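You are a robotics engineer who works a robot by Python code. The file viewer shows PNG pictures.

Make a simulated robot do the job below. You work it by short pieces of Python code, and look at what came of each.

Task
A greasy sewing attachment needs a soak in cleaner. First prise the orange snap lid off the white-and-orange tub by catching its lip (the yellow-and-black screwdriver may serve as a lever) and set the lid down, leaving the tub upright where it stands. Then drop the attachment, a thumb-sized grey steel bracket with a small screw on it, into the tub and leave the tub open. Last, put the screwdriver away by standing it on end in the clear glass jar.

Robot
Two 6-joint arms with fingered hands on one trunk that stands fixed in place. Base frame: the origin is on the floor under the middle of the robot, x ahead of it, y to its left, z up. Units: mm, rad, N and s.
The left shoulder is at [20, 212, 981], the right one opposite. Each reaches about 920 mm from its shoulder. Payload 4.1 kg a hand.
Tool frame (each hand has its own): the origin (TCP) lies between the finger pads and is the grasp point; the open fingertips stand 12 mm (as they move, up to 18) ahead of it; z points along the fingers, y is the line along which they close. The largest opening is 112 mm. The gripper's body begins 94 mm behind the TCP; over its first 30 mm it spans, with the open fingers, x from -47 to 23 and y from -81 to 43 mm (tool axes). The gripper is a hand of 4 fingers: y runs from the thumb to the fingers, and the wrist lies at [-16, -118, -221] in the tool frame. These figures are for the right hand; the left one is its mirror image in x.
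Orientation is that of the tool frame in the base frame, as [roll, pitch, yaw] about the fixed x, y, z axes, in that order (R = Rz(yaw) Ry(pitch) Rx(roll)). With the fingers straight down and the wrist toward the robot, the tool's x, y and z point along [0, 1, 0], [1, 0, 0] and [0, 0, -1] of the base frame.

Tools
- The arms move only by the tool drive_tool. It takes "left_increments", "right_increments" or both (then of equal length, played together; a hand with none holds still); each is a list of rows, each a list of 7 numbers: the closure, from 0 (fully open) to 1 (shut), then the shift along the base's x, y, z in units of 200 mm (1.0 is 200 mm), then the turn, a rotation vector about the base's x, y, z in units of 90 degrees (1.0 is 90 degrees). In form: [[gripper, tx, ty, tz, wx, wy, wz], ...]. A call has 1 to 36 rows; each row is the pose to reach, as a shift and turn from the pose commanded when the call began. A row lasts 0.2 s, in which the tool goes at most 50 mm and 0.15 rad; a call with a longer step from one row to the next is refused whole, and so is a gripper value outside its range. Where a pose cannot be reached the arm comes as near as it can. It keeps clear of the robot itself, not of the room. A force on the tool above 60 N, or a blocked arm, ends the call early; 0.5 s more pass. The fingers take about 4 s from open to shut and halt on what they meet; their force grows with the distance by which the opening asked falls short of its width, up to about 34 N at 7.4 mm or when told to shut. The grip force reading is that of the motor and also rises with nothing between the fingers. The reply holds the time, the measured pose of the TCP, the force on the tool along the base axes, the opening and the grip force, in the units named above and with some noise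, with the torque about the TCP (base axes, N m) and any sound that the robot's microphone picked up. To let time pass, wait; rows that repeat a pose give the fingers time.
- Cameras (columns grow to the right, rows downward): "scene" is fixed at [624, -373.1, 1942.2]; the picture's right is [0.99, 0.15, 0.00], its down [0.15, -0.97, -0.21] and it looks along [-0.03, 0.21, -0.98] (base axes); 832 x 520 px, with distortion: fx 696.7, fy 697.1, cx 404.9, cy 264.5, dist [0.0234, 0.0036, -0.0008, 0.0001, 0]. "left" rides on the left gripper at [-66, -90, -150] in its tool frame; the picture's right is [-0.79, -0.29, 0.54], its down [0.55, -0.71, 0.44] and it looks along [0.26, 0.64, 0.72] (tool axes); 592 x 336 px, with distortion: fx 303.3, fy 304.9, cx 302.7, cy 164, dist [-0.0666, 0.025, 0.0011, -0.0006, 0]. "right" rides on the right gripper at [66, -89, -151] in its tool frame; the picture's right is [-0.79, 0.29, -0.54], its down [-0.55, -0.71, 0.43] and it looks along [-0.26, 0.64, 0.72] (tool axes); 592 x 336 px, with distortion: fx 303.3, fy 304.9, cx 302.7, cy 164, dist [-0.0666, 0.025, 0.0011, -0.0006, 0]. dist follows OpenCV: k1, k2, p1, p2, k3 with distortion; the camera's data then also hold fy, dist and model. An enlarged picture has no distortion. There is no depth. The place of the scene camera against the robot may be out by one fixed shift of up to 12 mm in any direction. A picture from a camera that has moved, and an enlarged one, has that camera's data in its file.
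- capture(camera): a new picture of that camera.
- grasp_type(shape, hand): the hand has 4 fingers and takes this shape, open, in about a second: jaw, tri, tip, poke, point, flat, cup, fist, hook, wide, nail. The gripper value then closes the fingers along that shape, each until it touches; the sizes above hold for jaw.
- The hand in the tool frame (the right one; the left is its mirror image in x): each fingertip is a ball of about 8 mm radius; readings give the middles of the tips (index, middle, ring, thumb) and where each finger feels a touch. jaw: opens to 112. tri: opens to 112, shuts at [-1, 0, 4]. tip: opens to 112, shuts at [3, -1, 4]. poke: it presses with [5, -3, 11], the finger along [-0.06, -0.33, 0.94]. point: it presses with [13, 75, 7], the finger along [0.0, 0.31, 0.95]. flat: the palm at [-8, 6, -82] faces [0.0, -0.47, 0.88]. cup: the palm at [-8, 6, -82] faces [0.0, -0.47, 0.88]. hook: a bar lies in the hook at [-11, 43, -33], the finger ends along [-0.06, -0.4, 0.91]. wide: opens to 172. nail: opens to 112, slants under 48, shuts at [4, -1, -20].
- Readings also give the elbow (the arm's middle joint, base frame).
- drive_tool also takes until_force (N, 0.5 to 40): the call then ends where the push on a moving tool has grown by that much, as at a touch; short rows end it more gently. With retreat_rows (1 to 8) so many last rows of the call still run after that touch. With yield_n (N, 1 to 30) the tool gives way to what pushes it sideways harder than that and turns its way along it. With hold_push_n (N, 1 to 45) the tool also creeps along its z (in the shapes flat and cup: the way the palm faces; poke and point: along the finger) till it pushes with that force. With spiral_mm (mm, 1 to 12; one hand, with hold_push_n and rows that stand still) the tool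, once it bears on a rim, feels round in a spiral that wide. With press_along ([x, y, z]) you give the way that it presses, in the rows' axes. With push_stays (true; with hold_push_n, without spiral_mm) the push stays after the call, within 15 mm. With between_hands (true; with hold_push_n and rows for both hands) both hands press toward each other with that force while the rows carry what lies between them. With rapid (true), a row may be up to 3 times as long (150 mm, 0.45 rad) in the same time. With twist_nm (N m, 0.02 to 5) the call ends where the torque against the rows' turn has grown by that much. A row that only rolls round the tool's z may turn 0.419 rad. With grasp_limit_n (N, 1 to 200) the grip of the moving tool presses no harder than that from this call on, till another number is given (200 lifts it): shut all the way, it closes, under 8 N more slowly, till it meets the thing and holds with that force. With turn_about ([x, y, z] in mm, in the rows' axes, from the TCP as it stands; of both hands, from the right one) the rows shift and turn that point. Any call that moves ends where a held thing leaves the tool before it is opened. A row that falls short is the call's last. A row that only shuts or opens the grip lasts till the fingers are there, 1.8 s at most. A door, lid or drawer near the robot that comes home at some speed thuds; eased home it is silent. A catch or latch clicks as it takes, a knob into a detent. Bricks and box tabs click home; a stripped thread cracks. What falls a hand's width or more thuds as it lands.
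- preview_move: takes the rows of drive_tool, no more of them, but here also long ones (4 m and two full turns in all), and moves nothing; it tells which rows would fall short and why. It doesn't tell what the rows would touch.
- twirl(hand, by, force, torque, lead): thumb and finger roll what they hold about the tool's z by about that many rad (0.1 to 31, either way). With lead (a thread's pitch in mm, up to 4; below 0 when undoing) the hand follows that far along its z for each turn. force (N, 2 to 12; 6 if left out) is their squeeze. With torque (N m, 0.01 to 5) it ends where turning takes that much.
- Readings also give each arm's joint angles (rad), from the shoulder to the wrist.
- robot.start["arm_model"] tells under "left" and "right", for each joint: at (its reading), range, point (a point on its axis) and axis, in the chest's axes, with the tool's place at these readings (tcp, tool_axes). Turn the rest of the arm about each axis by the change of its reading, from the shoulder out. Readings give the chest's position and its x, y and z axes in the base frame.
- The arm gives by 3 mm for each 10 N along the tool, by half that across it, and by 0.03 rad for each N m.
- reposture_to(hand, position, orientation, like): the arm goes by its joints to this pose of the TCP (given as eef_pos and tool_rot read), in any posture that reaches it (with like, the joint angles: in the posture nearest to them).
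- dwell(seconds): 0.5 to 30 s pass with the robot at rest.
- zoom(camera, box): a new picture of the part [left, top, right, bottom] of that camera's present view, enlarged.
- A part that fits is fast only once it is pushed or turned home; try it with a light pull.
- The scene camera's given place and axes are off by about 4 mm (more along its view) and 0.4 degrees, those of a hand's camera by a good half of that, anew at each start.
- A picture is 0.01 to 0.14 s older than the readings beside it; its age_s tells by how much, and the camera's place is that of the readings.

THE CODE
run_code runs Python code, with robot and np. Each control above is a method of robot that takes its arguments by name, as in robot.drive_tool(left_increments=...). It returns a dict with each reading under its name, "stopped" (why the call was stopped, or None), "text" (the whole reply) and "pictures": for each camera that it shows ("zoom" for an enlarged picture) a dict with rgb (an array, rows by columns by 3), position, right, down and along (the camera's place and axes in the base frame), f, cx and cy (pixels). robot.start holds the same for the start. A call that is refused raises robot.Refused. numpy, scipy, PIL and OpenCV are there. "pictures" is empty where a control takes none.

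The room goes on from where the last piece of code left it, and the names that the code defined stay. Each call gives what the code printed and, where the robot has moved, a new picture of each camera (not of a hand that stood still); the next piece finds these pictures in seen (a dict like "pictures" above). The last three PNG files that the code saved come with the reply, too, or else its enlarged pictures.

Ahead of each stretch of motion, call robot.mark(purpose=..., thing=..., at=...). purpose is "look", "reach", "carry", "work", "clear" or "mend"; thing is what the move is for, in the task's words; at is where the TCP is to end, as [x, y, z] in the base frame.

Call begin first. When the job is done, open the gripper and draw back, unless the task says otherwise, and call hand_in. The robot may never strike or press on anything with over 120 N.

Request:
begin()

```text
The code runs in /workdir/runs/start0.
clock: 0.0
left_eef_pos: [391.9, -16.8, 1218.6]
left_tool_rot: [3.14, -0.001, 1.219]
left_ft_force: [-0.7, -0.3, 0.1]
left_torque: [0.0, 0.02, 0.0]
left_width: 111.6
left_finger_force: 0.1
left_shape: jaw
left_fingertips: [[-11.5, 63.0, 3.9], [11.3, 63.9, 3.1], [33.5, 64.3, 0.1], [0.1, -64.3, 1.4]]
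left_joint angles: [-1.0, 0.241, 0.0, 1.51, -0.595, 1.178, 0.712]
left_elbow: [89.0, 231.0, 1349.4]
right_eef_pos: [306.4, -348.2, 1279.1]
right_tool_rot: [3.14, -0.002, 1.217]
right_ft_force: [0.4, 0.5, -0.3]
right_torque: [-0.03, 0.01, -0.01]
right_width: 111.7
right_finger_force: 0.1
right_shape: jaw
right_fingertips: [[11.9, 63.3, 4.7], [-10.9, 63.8, 4.5], [-34.1, 64.2, -0.3], [0.4, -63.6, 1.9]]
right_joint angles: [-0.649, -0.276, 0.0, 1.557, -0.798, 1.606, 0.754]
right_elbow: [-33.0, -375.4, 1313.7]
chest position: [0.0, 0.2, 980.8]
chest axes: [[1.0, 0.0, 0.0], [0.0, 1.0, 0.0], [0.0, 0.0, 1.0]]
at 0 s; pictures: scene, right, left
```

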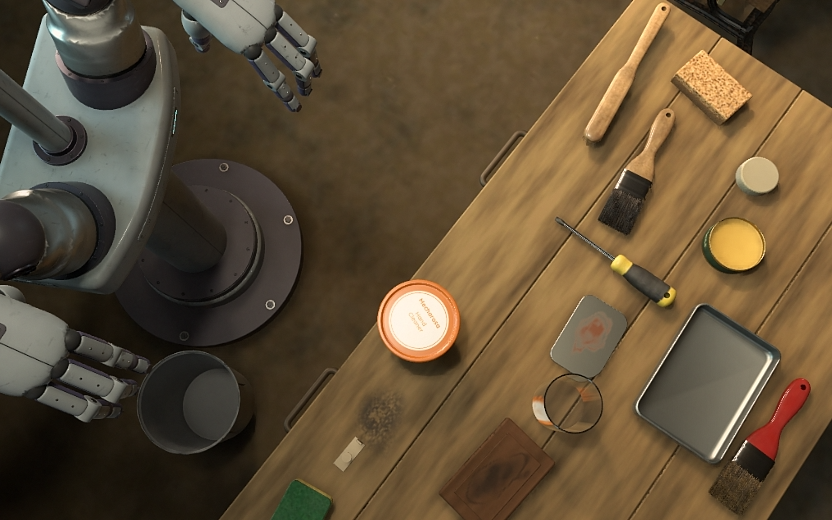

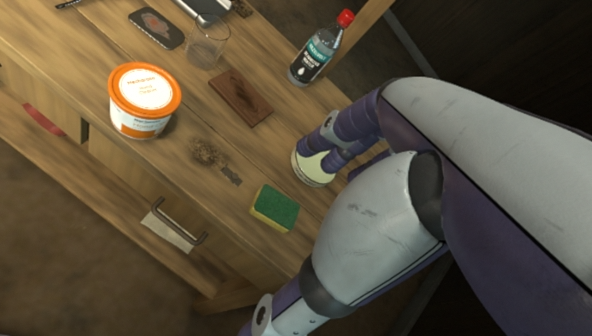

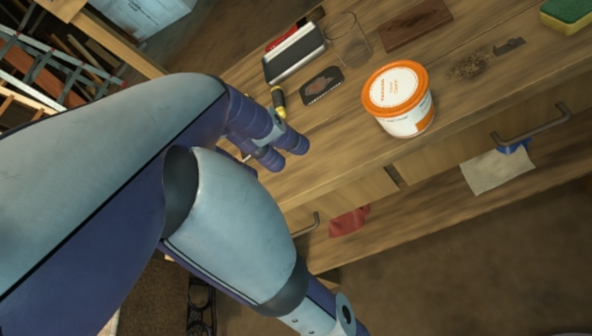

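```python
import json
print(robot.start.keys())
print(robot.start['arm_model'])
for k,v in robot.start['pictures'].items():
    print(k,{a:b for a,b in v.items() if a!='rgb'})
z1=robot.zoom(camera='scene',box=[350,260,490,380])
z2=robot.zoom(camera='scene',box=[540,200,690,320])
z3=robot.zoom(camera='scene',box=[310,400,410,490])
print(z1['text'])
print({a:b for a,b in z1['pictures']['zoom'].items() if a!='rgb'}, z1['pictures']['zoom']['rgb'].shape)
```

```text
dict_keys(['stopped', 'text', 'clock', 'left_eef_pos', 'left_tool_rot', 'left_ft_force', 'left_torque', 'left_width', 'left_finger_force', 'left_shape', 'left_fingertips', 'left_joint angles', 'left_elbow', 'right_eef_pos', 'right_tool_rot', 'right_ft_force', 'right_torque', 'right_width', 'right_finger_force', 'right_shape', 'right_fingertips', 'right_joint angles', 'right_elbow', 'chest position', 'chest axes', 'pictures', 'arm_model'])
{'left': {'at': [-1.00042, 0.24016, 0.0, 1.50901, -0.59481, 1.1788, 0.71157], 'range': [[-2.25147, 2.25147], [-1.46608, 2.05949], [0.0, 0.0], [0.03491, 2.56563], [-2.86234, 2.86234], [-2.00713, 2.00713], [-3.00197, 3.00197]], 'point': [[20.0, 156.6, -151.4], [20.0, 211.9, 0.0], [34.3, 228.1, 109.6], [86.9, 235.0, 367.2], [138.1, 166.8, 413.2], [286.5, 39.8, 460.3], [326.1, 25.2, 404.4]], 'axis': [[0.0, 0.3429, 0.9394], [0.8417, 0.5072, -0.1851], [0.0, 0.0, 0.0], [0.8417, 0.5072, -0.1851], [-0.5314, 0.839, -0.1174], [0.7508, 0.5306, 0.3934], [-0.5656, 0.2088, 0.7978]], 'slides': [False, False, False, False, False, False, False], 'tcp': [392.0, -16.7, 239.1], 'tool_axes': [[0.3458, 0.9383, -0.0004], [0.9383, -0.3458, 0.0014], [0.0011, -0.0009, -1.0]]}, 'right': {'at': [-0.64979, -0.27611, 0.0, 1.55614, -0.79814, 1.60535, 0.75311], 'range': [[-2.25147, 2.25147], [-1.46608, 2.05949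], [0.0, 0.0], [0.03491, 2.56563], [-2.86234, 2.86234], [-2.00713, 2.00713], [-3.00197, 3.00197]], 'point': [[20.0, -156.6, -151.4], [20.0, -211.9, 0.0], [-4.2, -266.1, 94.6], [-32.9, -375.9, 331.9], [27.3, -353.7, 404.5], [189.1, -323.2, 519.6], [228.8, -337.7, 463.8]], 'axis': [[0.0, 0.3429, -0.9394], [-0.605, 0.7479, 0.273], [0.0, 0.0, 0.0], [-0.605, 0.7479, 0.273], [0.7628, 0.4462, 0.4681], [-0.2589, 0.874, -0.4112], [0.5659, -0.2077, -0.7979]], 'slides': [False, False, False, False, False, False, False], 'tcp': [306.1, -348.4, 298.4], 'tool_axes': [[0.3465, 0.9381, 0.0015], [0.9381, -0.3465, 0.0012], [0.0017, 0.001, -1.0]]}}
scene {'position': array([ 624. , -373.1, 1942.2]), 'right': array([0.9886, 0.1508, 0.    ]), 'down': array([ 0.1473, -0.9657, -0.2137]), 'along': array([-0.0322,  0.2112, -0.9769]), 'f': 696.7, 'cx': 404.9, 'cy': 264.5, 'fy': 697.1, 'dist': array([ 0.0234,  0.0036, -0.0008,  0.0001,  0.    ]), 'model': 'radial', 'age_s': 0.113}
right {'position': array([ 244.4, -255.6, 1429.2]), 'right': array([-0.0074, -0.8434,  0.5374]), 'down': array([-0.8581, -0.2706, -0.4365]), 'along': array([ 0.5134, -0.4643, -0.7217]), 'f': 303.3, 'cx': 302.7, 'cy': 164.0, 'fy': 304.9, 'dist': array([-0.0666,  0.025 ,  0.0011, -0.0006,  0.    ]), 'model': 'radial', 'age_s': 0.026}
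left {'position': array([ 284.2,  -47.8, 1369.6]), 'right': array([-0.5426, -0.6449, -0.5381]), 'down': array([-0.4754,  0.764 , -0.4364]), 'along': array([ 0.6925,  0.019 , -0.7211]), 'f': 303.3, 'cx': 302.7, 'cy': 164.0, 'fy': 304.9, 'dist': array([-0.0666,  0.025 ,  0.0011, -0.0006,  0.    ]), 'model': 'radial', 'age_s': 0.034}
4.32 times; it has an f, cx and cy of its own
{'position': array([ 624. , -373.1, 1942.2]), 'right': array([0.9886, 0.1508, 0.    ]), 'down': array([ 0.1473, -0.9657, -0.2137]), 'along': array([-0.0322,  0.2112, -0.9769]), 'f': 3012.3, 'cx': 350.7, 'cy': 19.3, 'age_s': 0.113} (518, 832, 3)
at 0 s; pictures: 002_zoom.png, 003_zoom.png, 004_zoom.png
```

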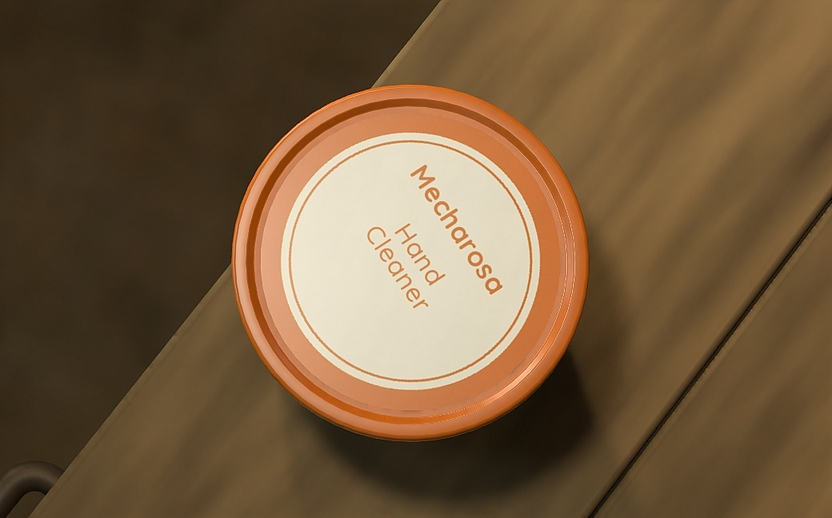

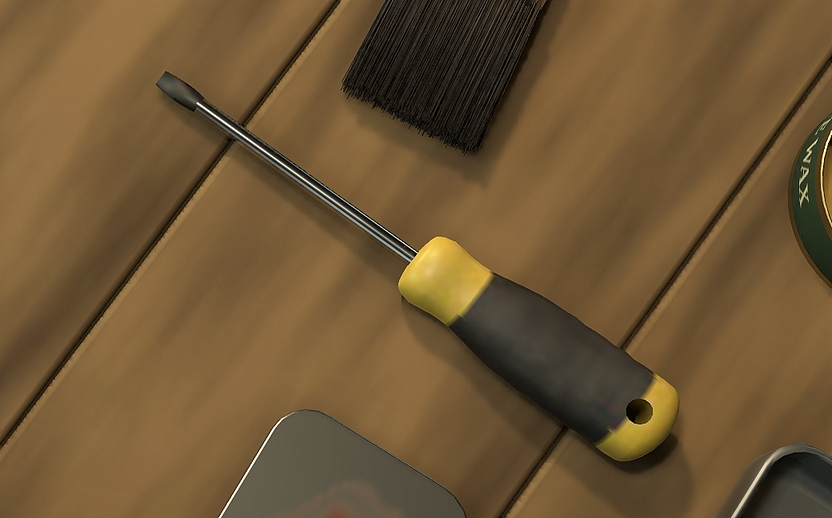

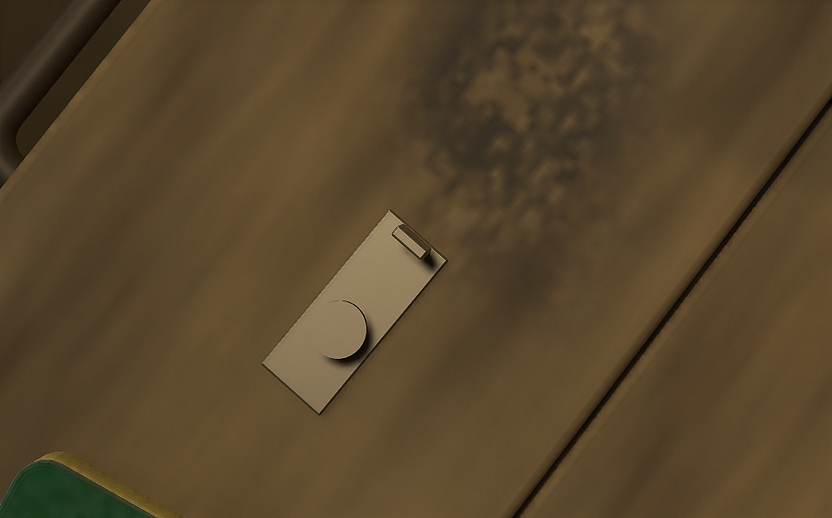

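```python
z4=robot.zoom(camera='right',box=[95,50,195,150])
z5=robot.zoom(camera='left',box=[350,50,450,150])
z6=robot.zoom(camera='right',box=[190,145,270,205])
for z in (z4,z5,z6): print({a:b for a,b in z['pictures']['zoom'].items() if a!='rgb'}, z['pictures']['zoom']['rgb'].shape)
```

```text
{'position': array([ 244.4, -255.6, 1429.2]), 'right': array([-0.0074, -0.8434,  0.5374]), 'down': array([-0.8581, -0.2706, -0.4365]), 'along': array([ 0.5134, -0.4643, -0.7217]), 'f': 981.6, 'cx': 818.9, 'cy': 380.0, 'age_s': 0.026} (335, 592, 3)
{'position': array([ 284.2,  -47.8, 1369.6]), 'right': array([-0.5426, -0.6449, -0.5381]), 'down': array([-0.4754,  0.764 , -0.4364]), 'along': array([ 0.6925,  0.019 , -0.7211]), 'f': 991.6, 'cx': -28.4, 'cy': 380.3, 'age_s': 0.034} (335, 592, 3)
{'position': array([ 244.4, -255.6, 1429.2]), 'right': array([-0.0074, -0.8434,  0.5374]), 'down': array([-0.8581, -0.2706, -0.4365]), 'along': array([ 0.5134, -0.4643, -0.7217]), 'f': 1685.8, 'cx': 703.0, 'cy': 106.0, 'age_s': 0.026} (335, 592, 3)
at 0 s; pictures: 005_zoom.png, 006_zoom.png, 007_zoom.png
```

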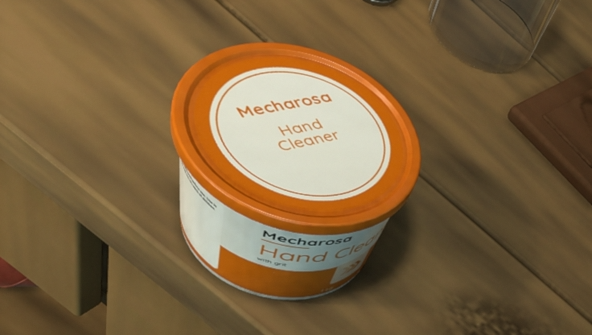

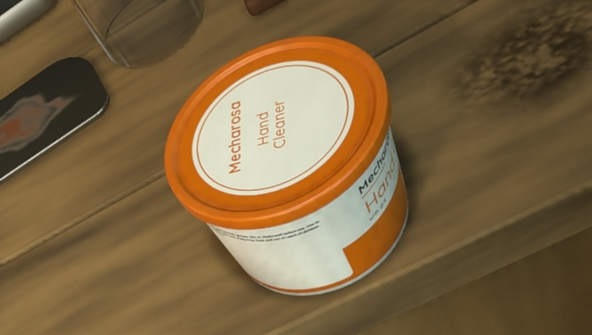

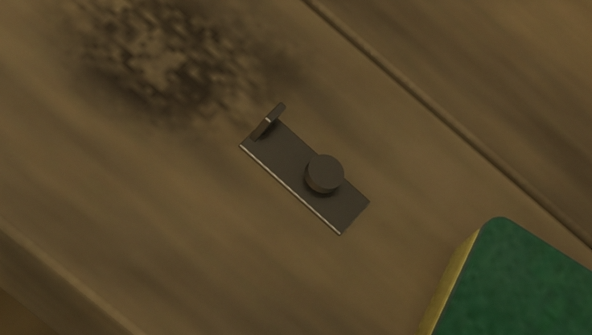

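```python
import cv2
from scipy.spatial.transform import Rotation as Rot
from scipy.optimize import least_squares
from PIL import Image
np.set_printoptions(precision=2,suppress=True)
def P(z): 
    return z['pictures']['zoom'] if 'pictures' in z else z
def ray(c,u,v):
    c=P(c)
    fy=c.get('fy',c['f'])
    x=(u-c['cx'])/c['f']; y=(v-c['cy'])/fy
    if 'dist' in c and c['dist'] is not None:
        K=np.array([[c['f'],0,c['cx']],[0,fy,c['cy']],[0,0,1]])
        x,y=cv2.undistortPoints(np.array([[[u,v]]],float),K,np.array(c['dist'],float))[0,0]
    d=x*np.array(c['right'])+y*np.array(c['down'])+np.array(c['along'])
    return np.array(c['position'],float),d/np.linalg.norm(d)
def proj(c,p):
    c=P(c)
    p=np.atleast_2d(p)-c['position']
    M=np.array([c['right'],c['down'],c['along']]).T
    q=np.linalg.solve(M,p.T).T
    x=q[:,0]/q[:,2]; y=q[:,1]/q[:,2]
    if 'dist' in c and c['dist'] is not None:
        k1,k2,p1,p2,k3=c['dist']; r2=x*x+y*y
        s=1+k1*r2+k2*r2**2+k3*r2**3
        x,y=x*s+2*p1*x*y+p2*(r2+2*x*x), y*s+p1*(r2+2*y*y)+2*p2*x*y
    return np.stack([x*c['f']+c['cx'],y*c.get('fy',c['f'])+c['cy']],1)
def tri(*obs):
    A=np.zeros((3,3));b=np.zeros(3);rs=[]
    for c,u,v in obs:
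        o,d=ray(c,u,v); M=np.eye(3)-np.outer(d,d);A+=M;b+=M@o;rs.append((o,M))
    p=np.linalg.solve(A,b)
    return p,[round(float(np.linalg.norm(M@(p-o))),1) for o,M in rs]
def onz(c,u,v,z):
    o,d=ray(c,u,v); return o+d*(z-o[2])/d[2]
# bracket corners
for a,b in [((390,210),(240,146)),((262,363),(340,234)),((319,414),(369,202)),((339,329),(324,171))]:
    print(tri((z3,*a),(z6,*b)))
# lid: M of Mecharosa, ...
print('M',tri((z1,416,175),(z4,242,112),(z5,237,166)))
print('a',tri((z1,494,288),(z4,326,98),(z5,235,104)))
print('r',tri((z1,424,306),(z4,335,136),(z5,280,104)))
```

```text
(array([ 556.53, -409.4 ,  873.03]), [2.8, 2.8])
(array([ 530.66, -451.86,  873.3 ]), [2.8, 2.8])
(array([ 547.19, -462.02,  873.13]), [2.8, 2.8])
(array([ 549.49, -439.64,  883.37]), [3.1, 3.1])
M (array([ 619.25, -208.83,  972.64]), [3.2, 5.6, 3.0])
a (array([ 650.05, -241.27,  970.41]), [3.1, 5.3, 2.7])
r (array([ 628.13, -250.87,  968.58]), [2.7, 5.1, 3.2])
at 0 s; pictures: none, as the robot has not moved
```

```python
print('M',tri((z4,242,112),(z5,237,166)))
print('a',tri((z4,326,98),(z5,235,104)))
print('r',tri((z4,335,136),(z5,280,104)))
z7=robot.zoom(camera='scene',box=[510,350,630,450])
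z8=robot.zoom(camera='left',box=[305,0,395,80])
z9=robot.zoom(camera='right',box=[165,0,255,80])
```

```text
M (array([ 604.99, -205.14,  989.03]), [0.1, 0.1])
a (array([ 636.02, -236.65,  985.49]), [0.3, 0.3])
r (array([ 614.28, -246.11,  984.17]), [0.2, 0.2])
at 0 s; pictures: 008_zoom.png, 009_zoom.png, 010_zoom.png
```

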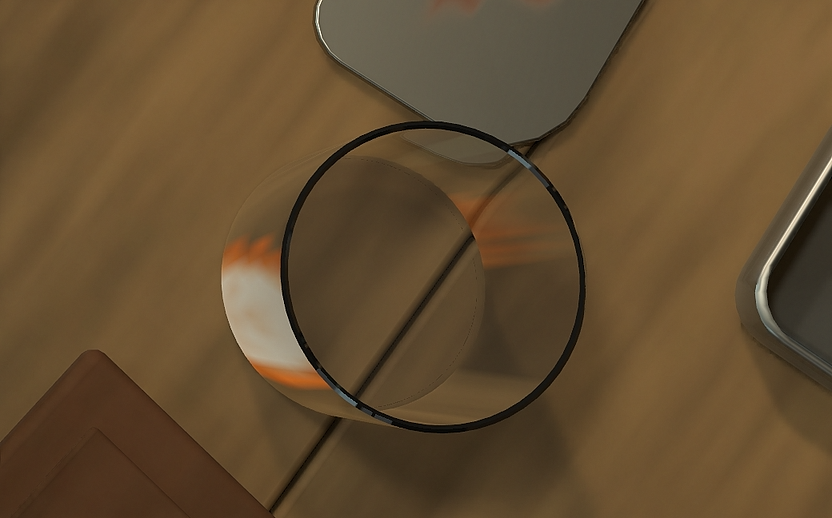

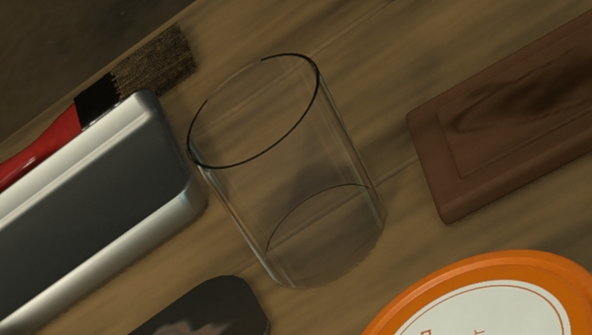

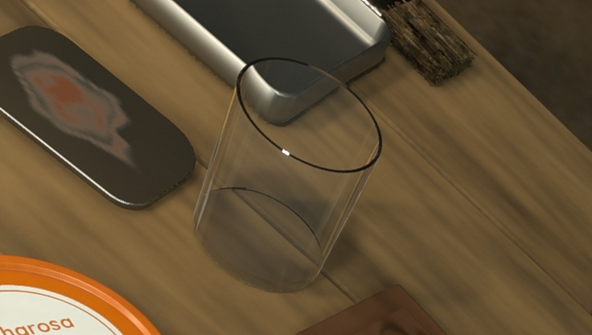

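```python
AM=robot.start['arm_model']; CH=np.array([0,0,981.0])
def fk(hand,q,links=False):
    m=AM[hand]; R=np.eye(3); t=np.zeros(3); pts=[]
    for i in range(7):
        p=np.array(m['point'][i]); a=np.array(m['axis'][i])
        pts.append(R@p+t+CH)
        if np.linalg.norm(a)<.5: continue
        Ri=Rot.from_rotvec(a/np.linalg.norm(a)*(q[i]-m['at'][i])).as_matrix()
        t=R@(p-Ri@p)+t; R=R@Ri
    T=np.array(m['tool_axes']).T
    U,_,V=np.linalg.svd(T);T=U@V
    if links: return R@np.array(m['tcp'])+t+CH,R@T,np.array(pts)
    return R@np.array(m['tcp'])+t+CH,R@T
IDX=[0,1,3,4,5,6]
def ik(hand,p,R,q0):
    m=AM[hand]; lo=np.array(m['range'])[IDX,0]+.01; hi=np.array(m['range'])[IDX,1]-.01
    def full(x):
        q=np.zeros(7);q[IDX]=x;return q
    def f(x):
        pp,RR=fk(hand,full(x))
        return np.r_[pp-p,200*Rot.from_matrix(RR@R.T).as_rotvec()]
    s=least_squares(f,np.clip(np.array(q0)[IDX],lo+1e-4,hi-1e-4),bounds=(lo,hi),max_nfev=60)
    return full(s.x),float(np.linalg.norm(s.fun))
for h in ('left','right'):
    print(fk(h,robot.start[h+'_joint angles']))
for e in [0.035,0.1,0.2,0.3,0.4,0.6]:
    ds=[]
    for r in np.linspace(-2.8,2.8,9):
        q=[0,0,0,e,r,0,0]; p,R,pts=fk('right',q,True); ds.append(np.linalg.norm(pts[5]-pts[1]))
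    print(e,np.array(ds))
tiles={'scene':[],'left':[],'right':[]}
for x in range(240,832,190):
    for y in range(0,520,120):
        x0=min(x,832-208);y0=min(y,520-130)
        tiles['scene'].append(P(robot.zoom(camera='scene',box=[x0,y0,x0+208,y0+130])))
for x in range(0,330,110):
    for y in range(0,240,62):
        tiles['right'].append(P(robot.zoom(camera='right',box=[x,y,x+124,y+70])))
for x in range(230,592,110):
    for y in range(0,180,62):
        x0=min(x,592-124)
        tiles['left'].append(P(robot.zoom(camera='left',box=[x0,y,x0+124,y+70])))
def ortho(tl,z,x0=450,x1=1150,y0=-650,y1=150,res=0.5):
    xs=np.arange(x0,x1,res); ys=np.arange(y1,y0,-res)
    X,Y=np.meshgrid(xs,ys); pts=np.stack([X.ravel(),Y.ravel(),np.full(X.size,z)],1)
    out=np.zeros(X.shape+(3,),np.uint8)
    for c in tl:
        uv=proj(c,pts).astype(np.float32); h,w=c['rgb'].shape[:2]
        u=uv[:,0].reshape(X.shape);v=uv[:,1].reshape(X.shape)
        m=(u>1)&(u<w-2)&(v>1)&(v<h-2)
        im=cv2.remap(c['rgb'],u,v,cv2.INTER_LINEAR); out[m]=im[m]
    return out
O={k:ortho(tiles[k],878) for k in tiles}
for k in O: Image.fromarray(O[k]).resize((875,1000)).save(f'o_{k}.png')
```

```text
(array([ 392.19,  -16.89, 1219.47]), array([[ 0.35,  0.94,  0.  ],
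       [ 0.94, -0.35, -0.  ],
       [ 0.  ,  0.  , -1.  ]]))
(array([ 305.96, -348.53, 1279.01]), array([[ 0.35,  0.94,  0.  ],
       [ 0.94, -0.35,  0.  ],
       [ 0.  , -0.  , -1.  ]]))
0.035 [657.47 658.13 658.28 657.86 657.07 656.27 655.84 655.99 656.64]
0.1 [659.9  661.77 662.2  661.   658.72 656.43 655.21 655.65 657.52]
0.2 [662.3  666.02 666.88 664.49 659.94 655.37 652.93 653.8  657.56]
0.3 [663.09 668.63 669.91 666.35 659.56 652.71 649.04 650.35 656.  ]
0.4 [662.26 669.6  671.29 666.58 657.58 648.46 643.57 645.32 652.84]
0.6 [655.77 666.6  669.09 662.15 648.84 635.24 627.92 630.55 641.79]
at 0 s; pictures: o_scene.png, o_left.png, o_right.png
```

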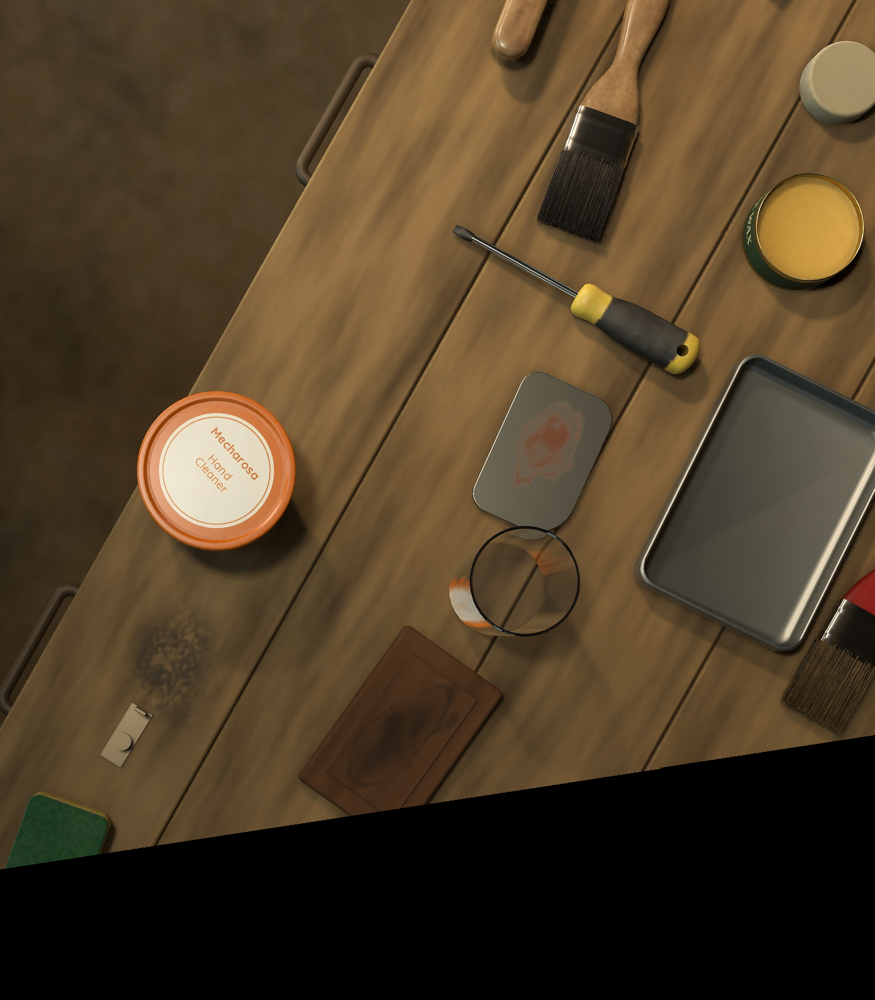

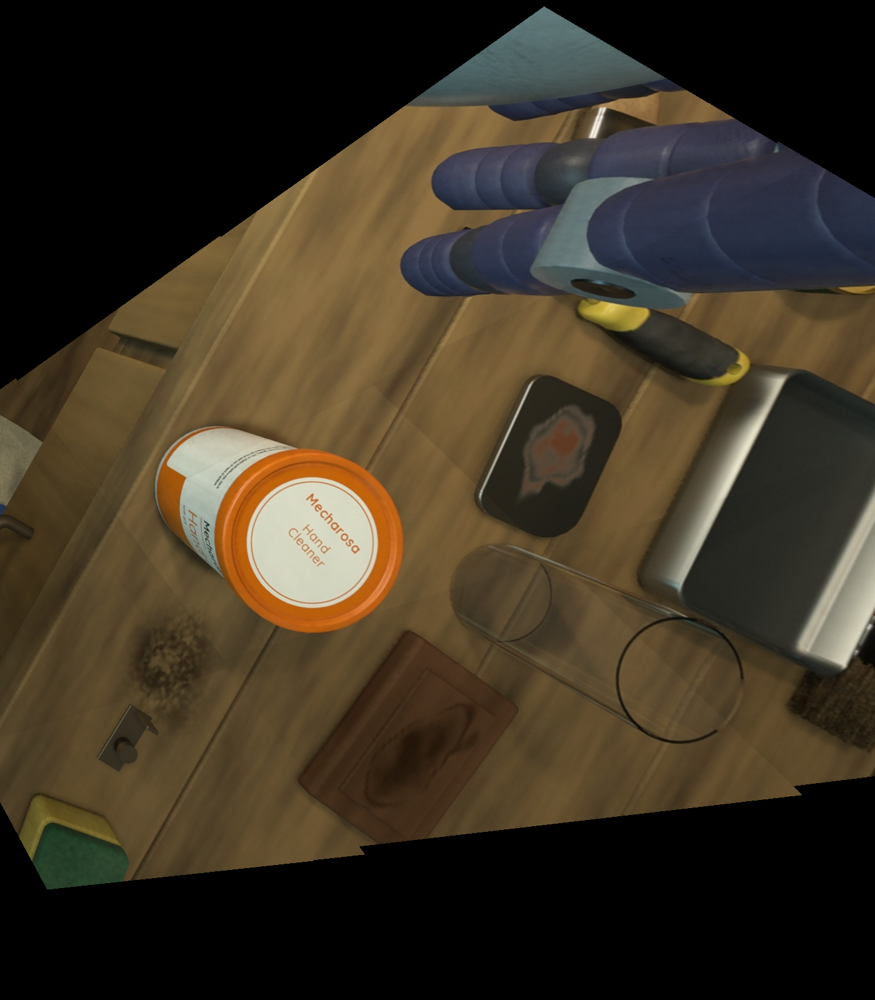

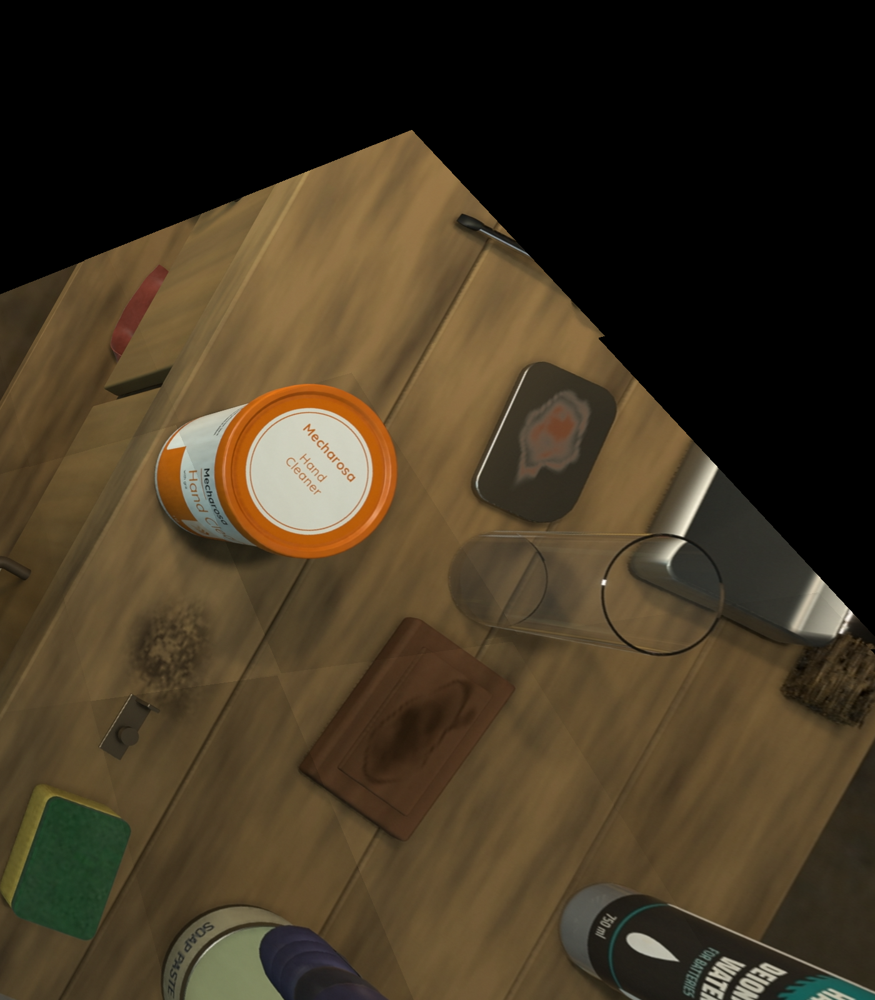

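```python
def patch(tl,cx,cy,z,half,res=0.4):
    # best single tile
    best=None
    for c in tl:
        h,w=c['rgb'].shape[:2]
        uv=proj(c,[[cx,cy,z]])[0]; m=min(uv[0],w-uv[0],uv[1],h-uv[1])
        if best is None or m>best[0]: best=(m,c)
    if best[0]<5: return None
    return ortho([t for t in tl if t is not best[1]]+[best[1]],z,cx-half,cx+half,cy-half,cy+half,res)
def hp(im):
    g=np.log(cv2.cvtColor(im,cv2.COLOR_RGB2GRAY).astype(np.float32)+10)
    return cv2.GaussianBlur(g,(0,0),1.2)-cv2.GaussianBlur(g,(0,0),10)
def match(ta,tb,cx,cy,z,half=20,s=20,res=0.4):
    a=patch(ta,cx,cy,z,half);b=patch(tb,cx,cy,z,half+s)
    if a is None or b is None: return None
    r=cv2.matchTemplate(hp(b),hp(a),cv2.TM_CCOEFF_NORMED)
    _,mx,_,loc=cv2.minMaxLoc(r)
    return np.array([cx+loc[0]*res-s,cy-(loc[1]*res-s),z]),mx
feats=[(588,-378,878),(622,-235,966),(632,-218,966),(885,-205,882),(775,-430,895),(700,-100,878),(690,-130,878),(750,-140,878),(610,-440,878),(650,-470,878),(800,-250,878),(790,-190,878),(540,-360,878),(740,-60,878),(1105,-405,885)]
M=[]
for f in feats:
    l=match(tiles['scene'],tiles['left'],*f); r=match(tiles['scene'],tiles['right'],*f)
    print(f, None if l is None else (l[0]-f,round(l[1],2)), None if r is None else (r[0]-f,round(r[1],2)))
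    M.append((np.array(f,float),l,r))
za=robot.zoom(camera='scene',box=[170,0,340,120])
zb=robot.zoom(camera='scene',box=[0,300,180,440])
zc=robot.zoom(camera='right',box=[270,90,400,200])
```

```text
(588, -378, 878) (array([-1.2, -2. ,  0. ]), 0.95) (array([-0.8,  6.8,  0. ]), 0.96)
(622, -235, 966) (array([ 2.4, -3.2,  0. ]), 0.95) (array([2. , 7.2, 0. ]), 0.95)
(632, -218, 966) (array([ 2.4, -2.8,  0. ]), 0.87) (array([2. , 7.2, 0. ]), 0.9)
(885, -205, 882) (array([ 3.6, -2. ,  0. ]), 0.38) (array([0.4, 8. , 0. ]), 0.41)
(775, -430, 895) (array([-0.4, -2.8,  0. ]), 0.9) (array([-1.6,  7.2,  0. ]), 0.91)
(700, -100, 878) (array([0.4, 0. , 0. ]), 0.89) (array([-0.8,  8.4,  0. ]), 0.88)
(690, -130, 878) (array([ 0. , -0.4,  0. ]), 0.9) (array([-1.6,  7.2,  0. ]), 0.91)
(750, -140, 878) (array([ 1.2, -0.4,  0. ]), 0.81) (array([-0.8,  7.6,  0. ]), 0.86)
(610, -440, 878) (array([-10.4, -14.8,   0. ]), 0.95) (array([-10. ,  -6.4,   0. ]), 0.95)
(650, -470, 878) (array([-2. , -2.8,  0. ]), 0.88) (array([-1.2,  7.2,  0. ]), 0.91)
(800, -250, 878) (array([ 0.4, -2.4,  0. ]), 0.88) (array([-1.6,  6.8,  0. ]), 0.91)
(790, -190, 878) (array([-2.8, -4.8,  0. ]), 0.84) (array([-1.6,  8.8,  0. ]), 0.92)
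(540, -360, 878) (array([-1.6, -0.8,  0. ]), 0.81) (array([-1.2,  7.2,  0. ]), 0.83)
(740, -60, 878) (array([1.2, 0.8, 0. ]), 0.86) (array([-0.8,  8.4,  0. ]), 0.87)
(1105, -405, 885) (array([ 15.6, -11.2,   0. ]), 0.24) (array([6.4, 2. , 0. ]), 0.15)
at 0 s; pictures: 055_zoom.png, 056_zoom.png, 057_zoom.png
```

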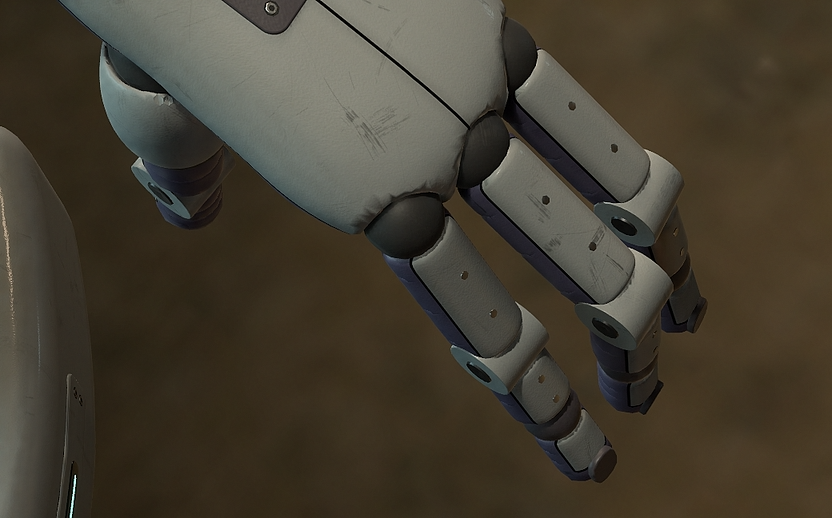

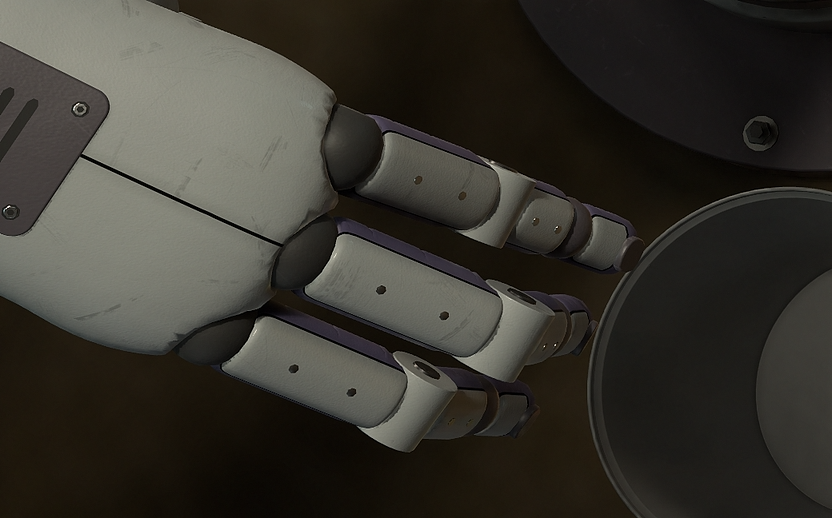

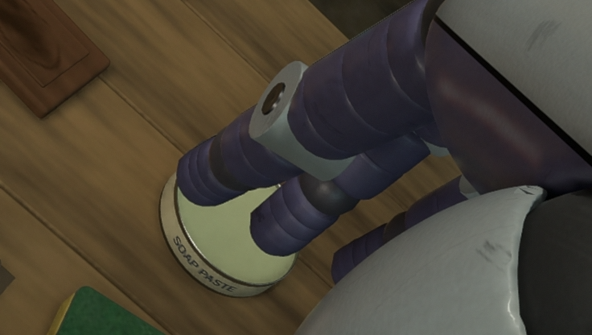

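```python
def RT(s,h): return np.array(s[h+'_eef_pos'],float), Rot.from_euler('xyz',s[h+'_tool_rot']).as_matrix()
def tips(s,h):
    p,R=RT(s,h); return p+np.array(s[h+'_fingertips'])@R.T
def draw(c,pts,name,rad=8,lines=None,scale=1):
    c=P(c); im=c['rgb'].copy()
    if scale!=1: im=cv2.resize(im,None,fx=scale,fy=scale,interpolation=cv2.INTER_CUBIC)
    for p in pts:
        uv=proj(c,p)[0]*scale; d=(p-c['position'])@c['along']
        cv2.circle(im,(int(round(uv[0])),int(round(uv[1]))),max(1,int(rad*c['f']*scale/d)),(0,255,0),1)
    for L in (lines or []):
        cv2.polylines(im,[np.round(proj(c,L)*scale*16).astype(np.int32)],False,(0,255,255),1,cv2.LINE_AA,4)
    Image.fromarray(im).save(name)
S0=robot.start
draw(za,tips(S0,'left'),'a.png');draw(zb,tips(S0,'right'),'b.png');draw(zc,tips(S0,'right'),'c.png')
```

```text
at 0 s; pictures: a.png, b.png, c.png
```

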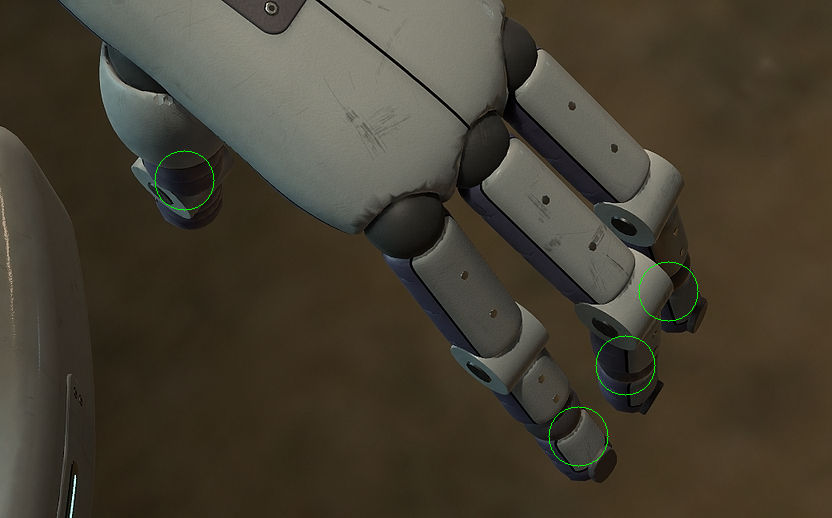

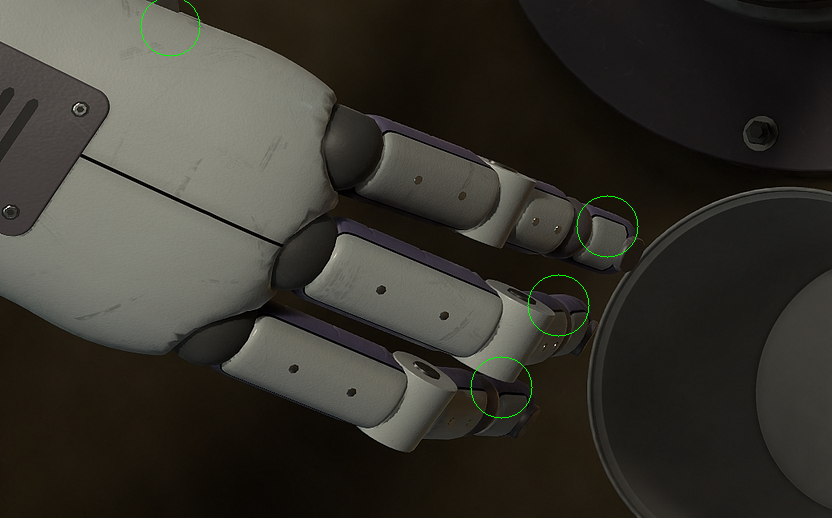

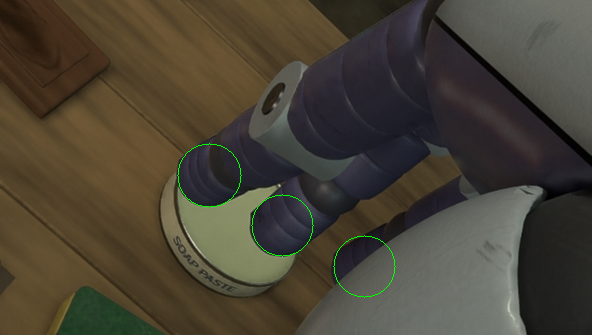

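```python
zd=robot.zoom(camera='left',box=[220,100,330,190])
draw(zd,tips(S0,'left'),'a.png')
```

```text
at 0 s; pictures: a.png
```

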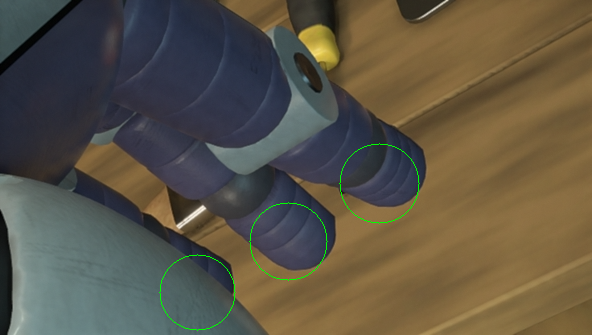

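```python
CAL={k:np.zeros(6) for k in ('scene','left','right')}
def cor(c,name,x=None):
    c=dict(P(c)); x=CAL[name] if x is None else x
    Mx=np.array([c['right'],c['down'],c['along']]).T
    c['position']=np.array(c['position'])+Mx@x[:3]
    M2=Mx@Rot.from_rotvec(x[3:]).as_matrix()
    c['right'],c['down'],c['along']=M2.T
    return c
# observations: (camname, camdict, uv, pointid or xyz, sigma mm)
OBS=[];PTS={};FLAT=[]
def addobs_xyz(name,c,p,pid,sig=0.4):
    OBS.append((name,P(c),proj(c,p)[0],pid,sig))
C0={'scene':P(z1),'left':P(z5),'right':P(z4)}
for i,(f,l,r) in enumerate(M):
    if i in (3,8,11,14): continue
    PTS[i]=f.copy()
    if f[2]==878: FLAT.append(i)
    addobs_xyz('scene',z1,f,i,.5);addobs_xyz('left',z5,l[0],i,.5);addobs_xyz('right',z4,r[0],i,.5)
tl=tips(S0,'left');tr=tips(S0,'right')
for uv,p in zip([(584,452),(630,383),(675,305),(191,199)],tl): OBS.append(('scene',P(za),np.array(uv),p,0.9))
for uv,p in zip([(611,243),(565,325),(505,408)],tr): OBS.append(('scene',P(zb),np.array(uv),p,0.9))
for uv,p in zip([(208,175),(280,225)],tr): OBS.append(('right',P(zc),np.array(uv),p,0.6))
for uv,p in zip([(387,168),(297,231)],tl): OBS.append(('left',P(zd),np.array(uv),p,0.6))
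def bundle(zprior=None):
    global ZT
    ids=list(PTS); names=['scene','left','right']
    def f(x):
        cal={n:x[6*i:6*i+6]*[1,1,1,1e-3,1e-3,1e-3] for i,n in enumerate(names)}
        pts={k:x[19+3*i:22+3*i] for i,k in enumerate(ids)}
        r=[]
        for n,c,uv,pid,s in OBS:
            p=pid if isinstance(pid,np.ndarray) else pts[pid]
            cc=cor(c,n,cal[n]); d=(p-cc['position'])@cc['along']
            r+=list((proj(cc,p)[0]-uv)*d/c['f']/s)
        r+=list(x[0:3]/[7,7,9])+list(x[3:6]/6)
        for i in (6,12): r+=list(x[i:i+3]/2.3)+list(x[i+3:i+6]/4)
        r+=[(pts[k][2]-x[18])/0.2 for k in FLAT]
        if zprior: r.append((x[18]-zprior)/0.7)
        return np.array(r)
    x0=np.r_[np.zeros(18),878,np.concatenate([PTS[k] for k in ids])]
    s=least_squares(f,x0,loss='soft_l1',f_scale=2)
    for i,n in enumerate(names): CAL[n]=s.x[6*i:6*i+6]*[1,1,1,1e-3,1e-3,1e-3]; print(n,s.x[6*i:6*i+6])
    cov=np.linalg.inv(s.jac.T@s.jac); sd=np.sqrt(np.diag(cov))
    ZT=s.x[18]; print('table',ZT,sd[18],'cost',s.cost)
    for i,k in enumerate(ids): PTS[k]=s.x[19+3*i:22+3*i]
    return {k:(PTS[k],sd[19+3*i:22+3*i]) for i,k in enumerate(ids)}
for k,v in bundle().items(): print(k,v)
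```

```text
scene [-2.49 -0.56  2.43  5.22  0.44  1.55]
left [-1.56  1.64  2.33 -2.86 -1.06 -1.71]
right [ 0.17  0.11  0.82 -0.15  1.9   1.45]
table 882.0561582706048 2.5144084134587024 cost 8.367846618315852
0 (array([ 585.07, -371.94,  882.09]), array([1.52, 1.04, 2.52]))
1 (array([ 618.92, -230.21,  972.88]), array([1.27, 0.65, 1.87]))
2 (array([ 628.91, -213.36,  972.63]), array([1.29, 0.65, 1.87]))
4 (array([ 770.77, -423.78,  898.5 ]), array([2.25, 1.2 , 2.79]))
5 (array([696.72, -95.06, 882.07]), array([1.74, 0.96, 2.52]))
6 (array([ 686.52, -125.44,  882.03]), array([1.71, 0.89, 2.52]))
7 (array([ 746.56, -135.2 ,  882.06]), array([1.93, 0.93, 2.52]))
9 (array([ 646.17, -463.32,  882.06]), array([1.81, 1.33, 2.53]))
10 (array([ 795.65, -245.24,  882.04]), array([2.18, 0.9 , 2.53]))
12 (array([ 537.32, -353.6 ,  882.04]), array([1.37, 1.  , 2.51]))
13 (array([736.69, -55.15, 882.05]), array([1.87, 1.09, 2.52]))
at 0 s; pictures: none, as the robot has not moved
```

```python
def circ(x,y,z,r,n=120):
    a=np.linspace(0,2*np.pi,n); return np.stack([x+r*np.cos(a),y+r*np.sin(a),np.full(n,z)],1)
def fitcirc(obs,x0,fixz=None,fixxy=None):
    def f(x):
        z=x[2] if fixz is None else fixz
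        c=x[:2] if fixxy is None else fixxy
        return [np.linalg.norm(onz(cc,u,v,z)[:2]-c)-x[3] for cc,L in obs for u,v in L]
    s=least_squares(f,x0); return s.x,np.std(s.fun)
Z1,Z2,Z3,Z7=[cor(z,'scene') for z in (z1,z2,z3,z7)]
Z4,Z6,Z9=[cor(z,'right') for z in (z4,z6,z9)]
Z5,Z8=[cor(z,'left') for z in (z5,z8)]
print('jar rim',fitcirc([(Z7,[(285,270),(432,125),(582,280),(440,429)]),(Z8,[(296,55),(190,150),(214,167),(318,80)]),(Z9,[(270,59),(238,85),(345,171),(381,145)])],[840,-310,980,40]))
print('jar base',fitcirc([(Z7,[(221,280),(245,358),(300,405),(240,208)]),(Z8,[(297,288),(382,228),(345,272)]),(Z9,[(194,222),(288,292),(235,275)])],[840,-310,880,40]))
print('lid',fitcirc([(Z1,[(232,262),(590,262),(410,85),(410,440)])],[620,-230,970,58],fixz=971))
print('tub base',fitcirc([(Z4,[(183,235),(220,280),(295,300),(340,285)]),(Z5,[(303,295),(260,283),(370,272),(408,215)])],[620,-230,882,50]))
print('tub base',fitcirc([(Z4,[(183,235),(220,280),(295,300),(340,285)]),(Z5,[(303,295),(260,283),(370,272),(408,215)])],[620,-230,882,50],fixz=882.5))
print('sd tip',onz(Z2,161,78,886),'collar',onz(Z2,416,258,893),'end',onz(Z2,665,438,897), 'w',np.linalg.norm(onz(Z2,560,305,897)-onz(Z2,507,380,897)))
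for a in [(390,210),(262,363),(319,414),(447,261)]: print(onz(Z3,*a,884))
print(tri((Z3,339,329),(Z6,324,171)),tri((Z3,390,210),(Z6,240,146)),tri((Z3,395,229),(Z6,268,120)),tri((Z3,424,253),(Z6,283,104)))
print('edge',onz(Z1,440,0,882),onz(Z1,25,517,882))
```

```text
jar rim (array([ 842.35, -315.1 ,  981.56,   38.7 ]), np.float64(0.25910182105200114))
jar base (array([ 842.82, -315.22,  883.71,   38.27]), np.float64(0.5078285222530277))
lid (array([ 620.31, -233.77,  970.  ,   57.91]), np.float64(0.052184253237117145))
tub base (array([ 617.81, -232.77,  884.2 ,   47.73]), np.float64(0.2578471650895561))
tub base (array([ 618.54, -232.94,  890.62,   47.52]), np.float64(0.329757902467607))
sd tip [809.39 -29.62 886.  ] collar [904.81 -84.77 893.  ] end [ 995.4  -137.46  897.  ] w 34.00347002939033
[ 553.   -405.26  884.  ]
[ 527.21 -447.1   884.  ]
[ 543.52 -457.15  884.  ]
[ 569.38 -415.51  884.  ]
(array([ 545.75, -435.35,  892.71]), [0.2, 0.2]) (array([ 552.79, -405.57,  882.41]), [0.3, 0.3]) (array([ 555.98, -409.32,  900.5 ]), [0.2, 0.2]) (array([ 564.13, -413.96,  900.65]), [0.2, 0.2])
edge [ 616.88 -126.05  882.  ] [ 500.74 -329.81  882.  ]
at 0 s; pictures: none, as the robot has not moved
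```

```python
TC=np.array([620.3,-233.7])
ze=cor(robot.zoom(camera='left',box=[355,85,425,142]),'left')
zf=cor(robot.zoom(camera='right',box=[105,80,185,142]),'right')
zg=cor(robot.zoom(camera='left',box=[390,58,450,115]),'left')
for z,n in ((ze,'a'),(zf,'b'),(zg,'c')):
    draw(z,[],n+'.png',lines=[circ(*TC,882.5,50),circ(*TC,965,58),circ(*TC,965,55)],scale=2)
```

```text
at 0 s; pictures: a.png, b.png, c.png
```

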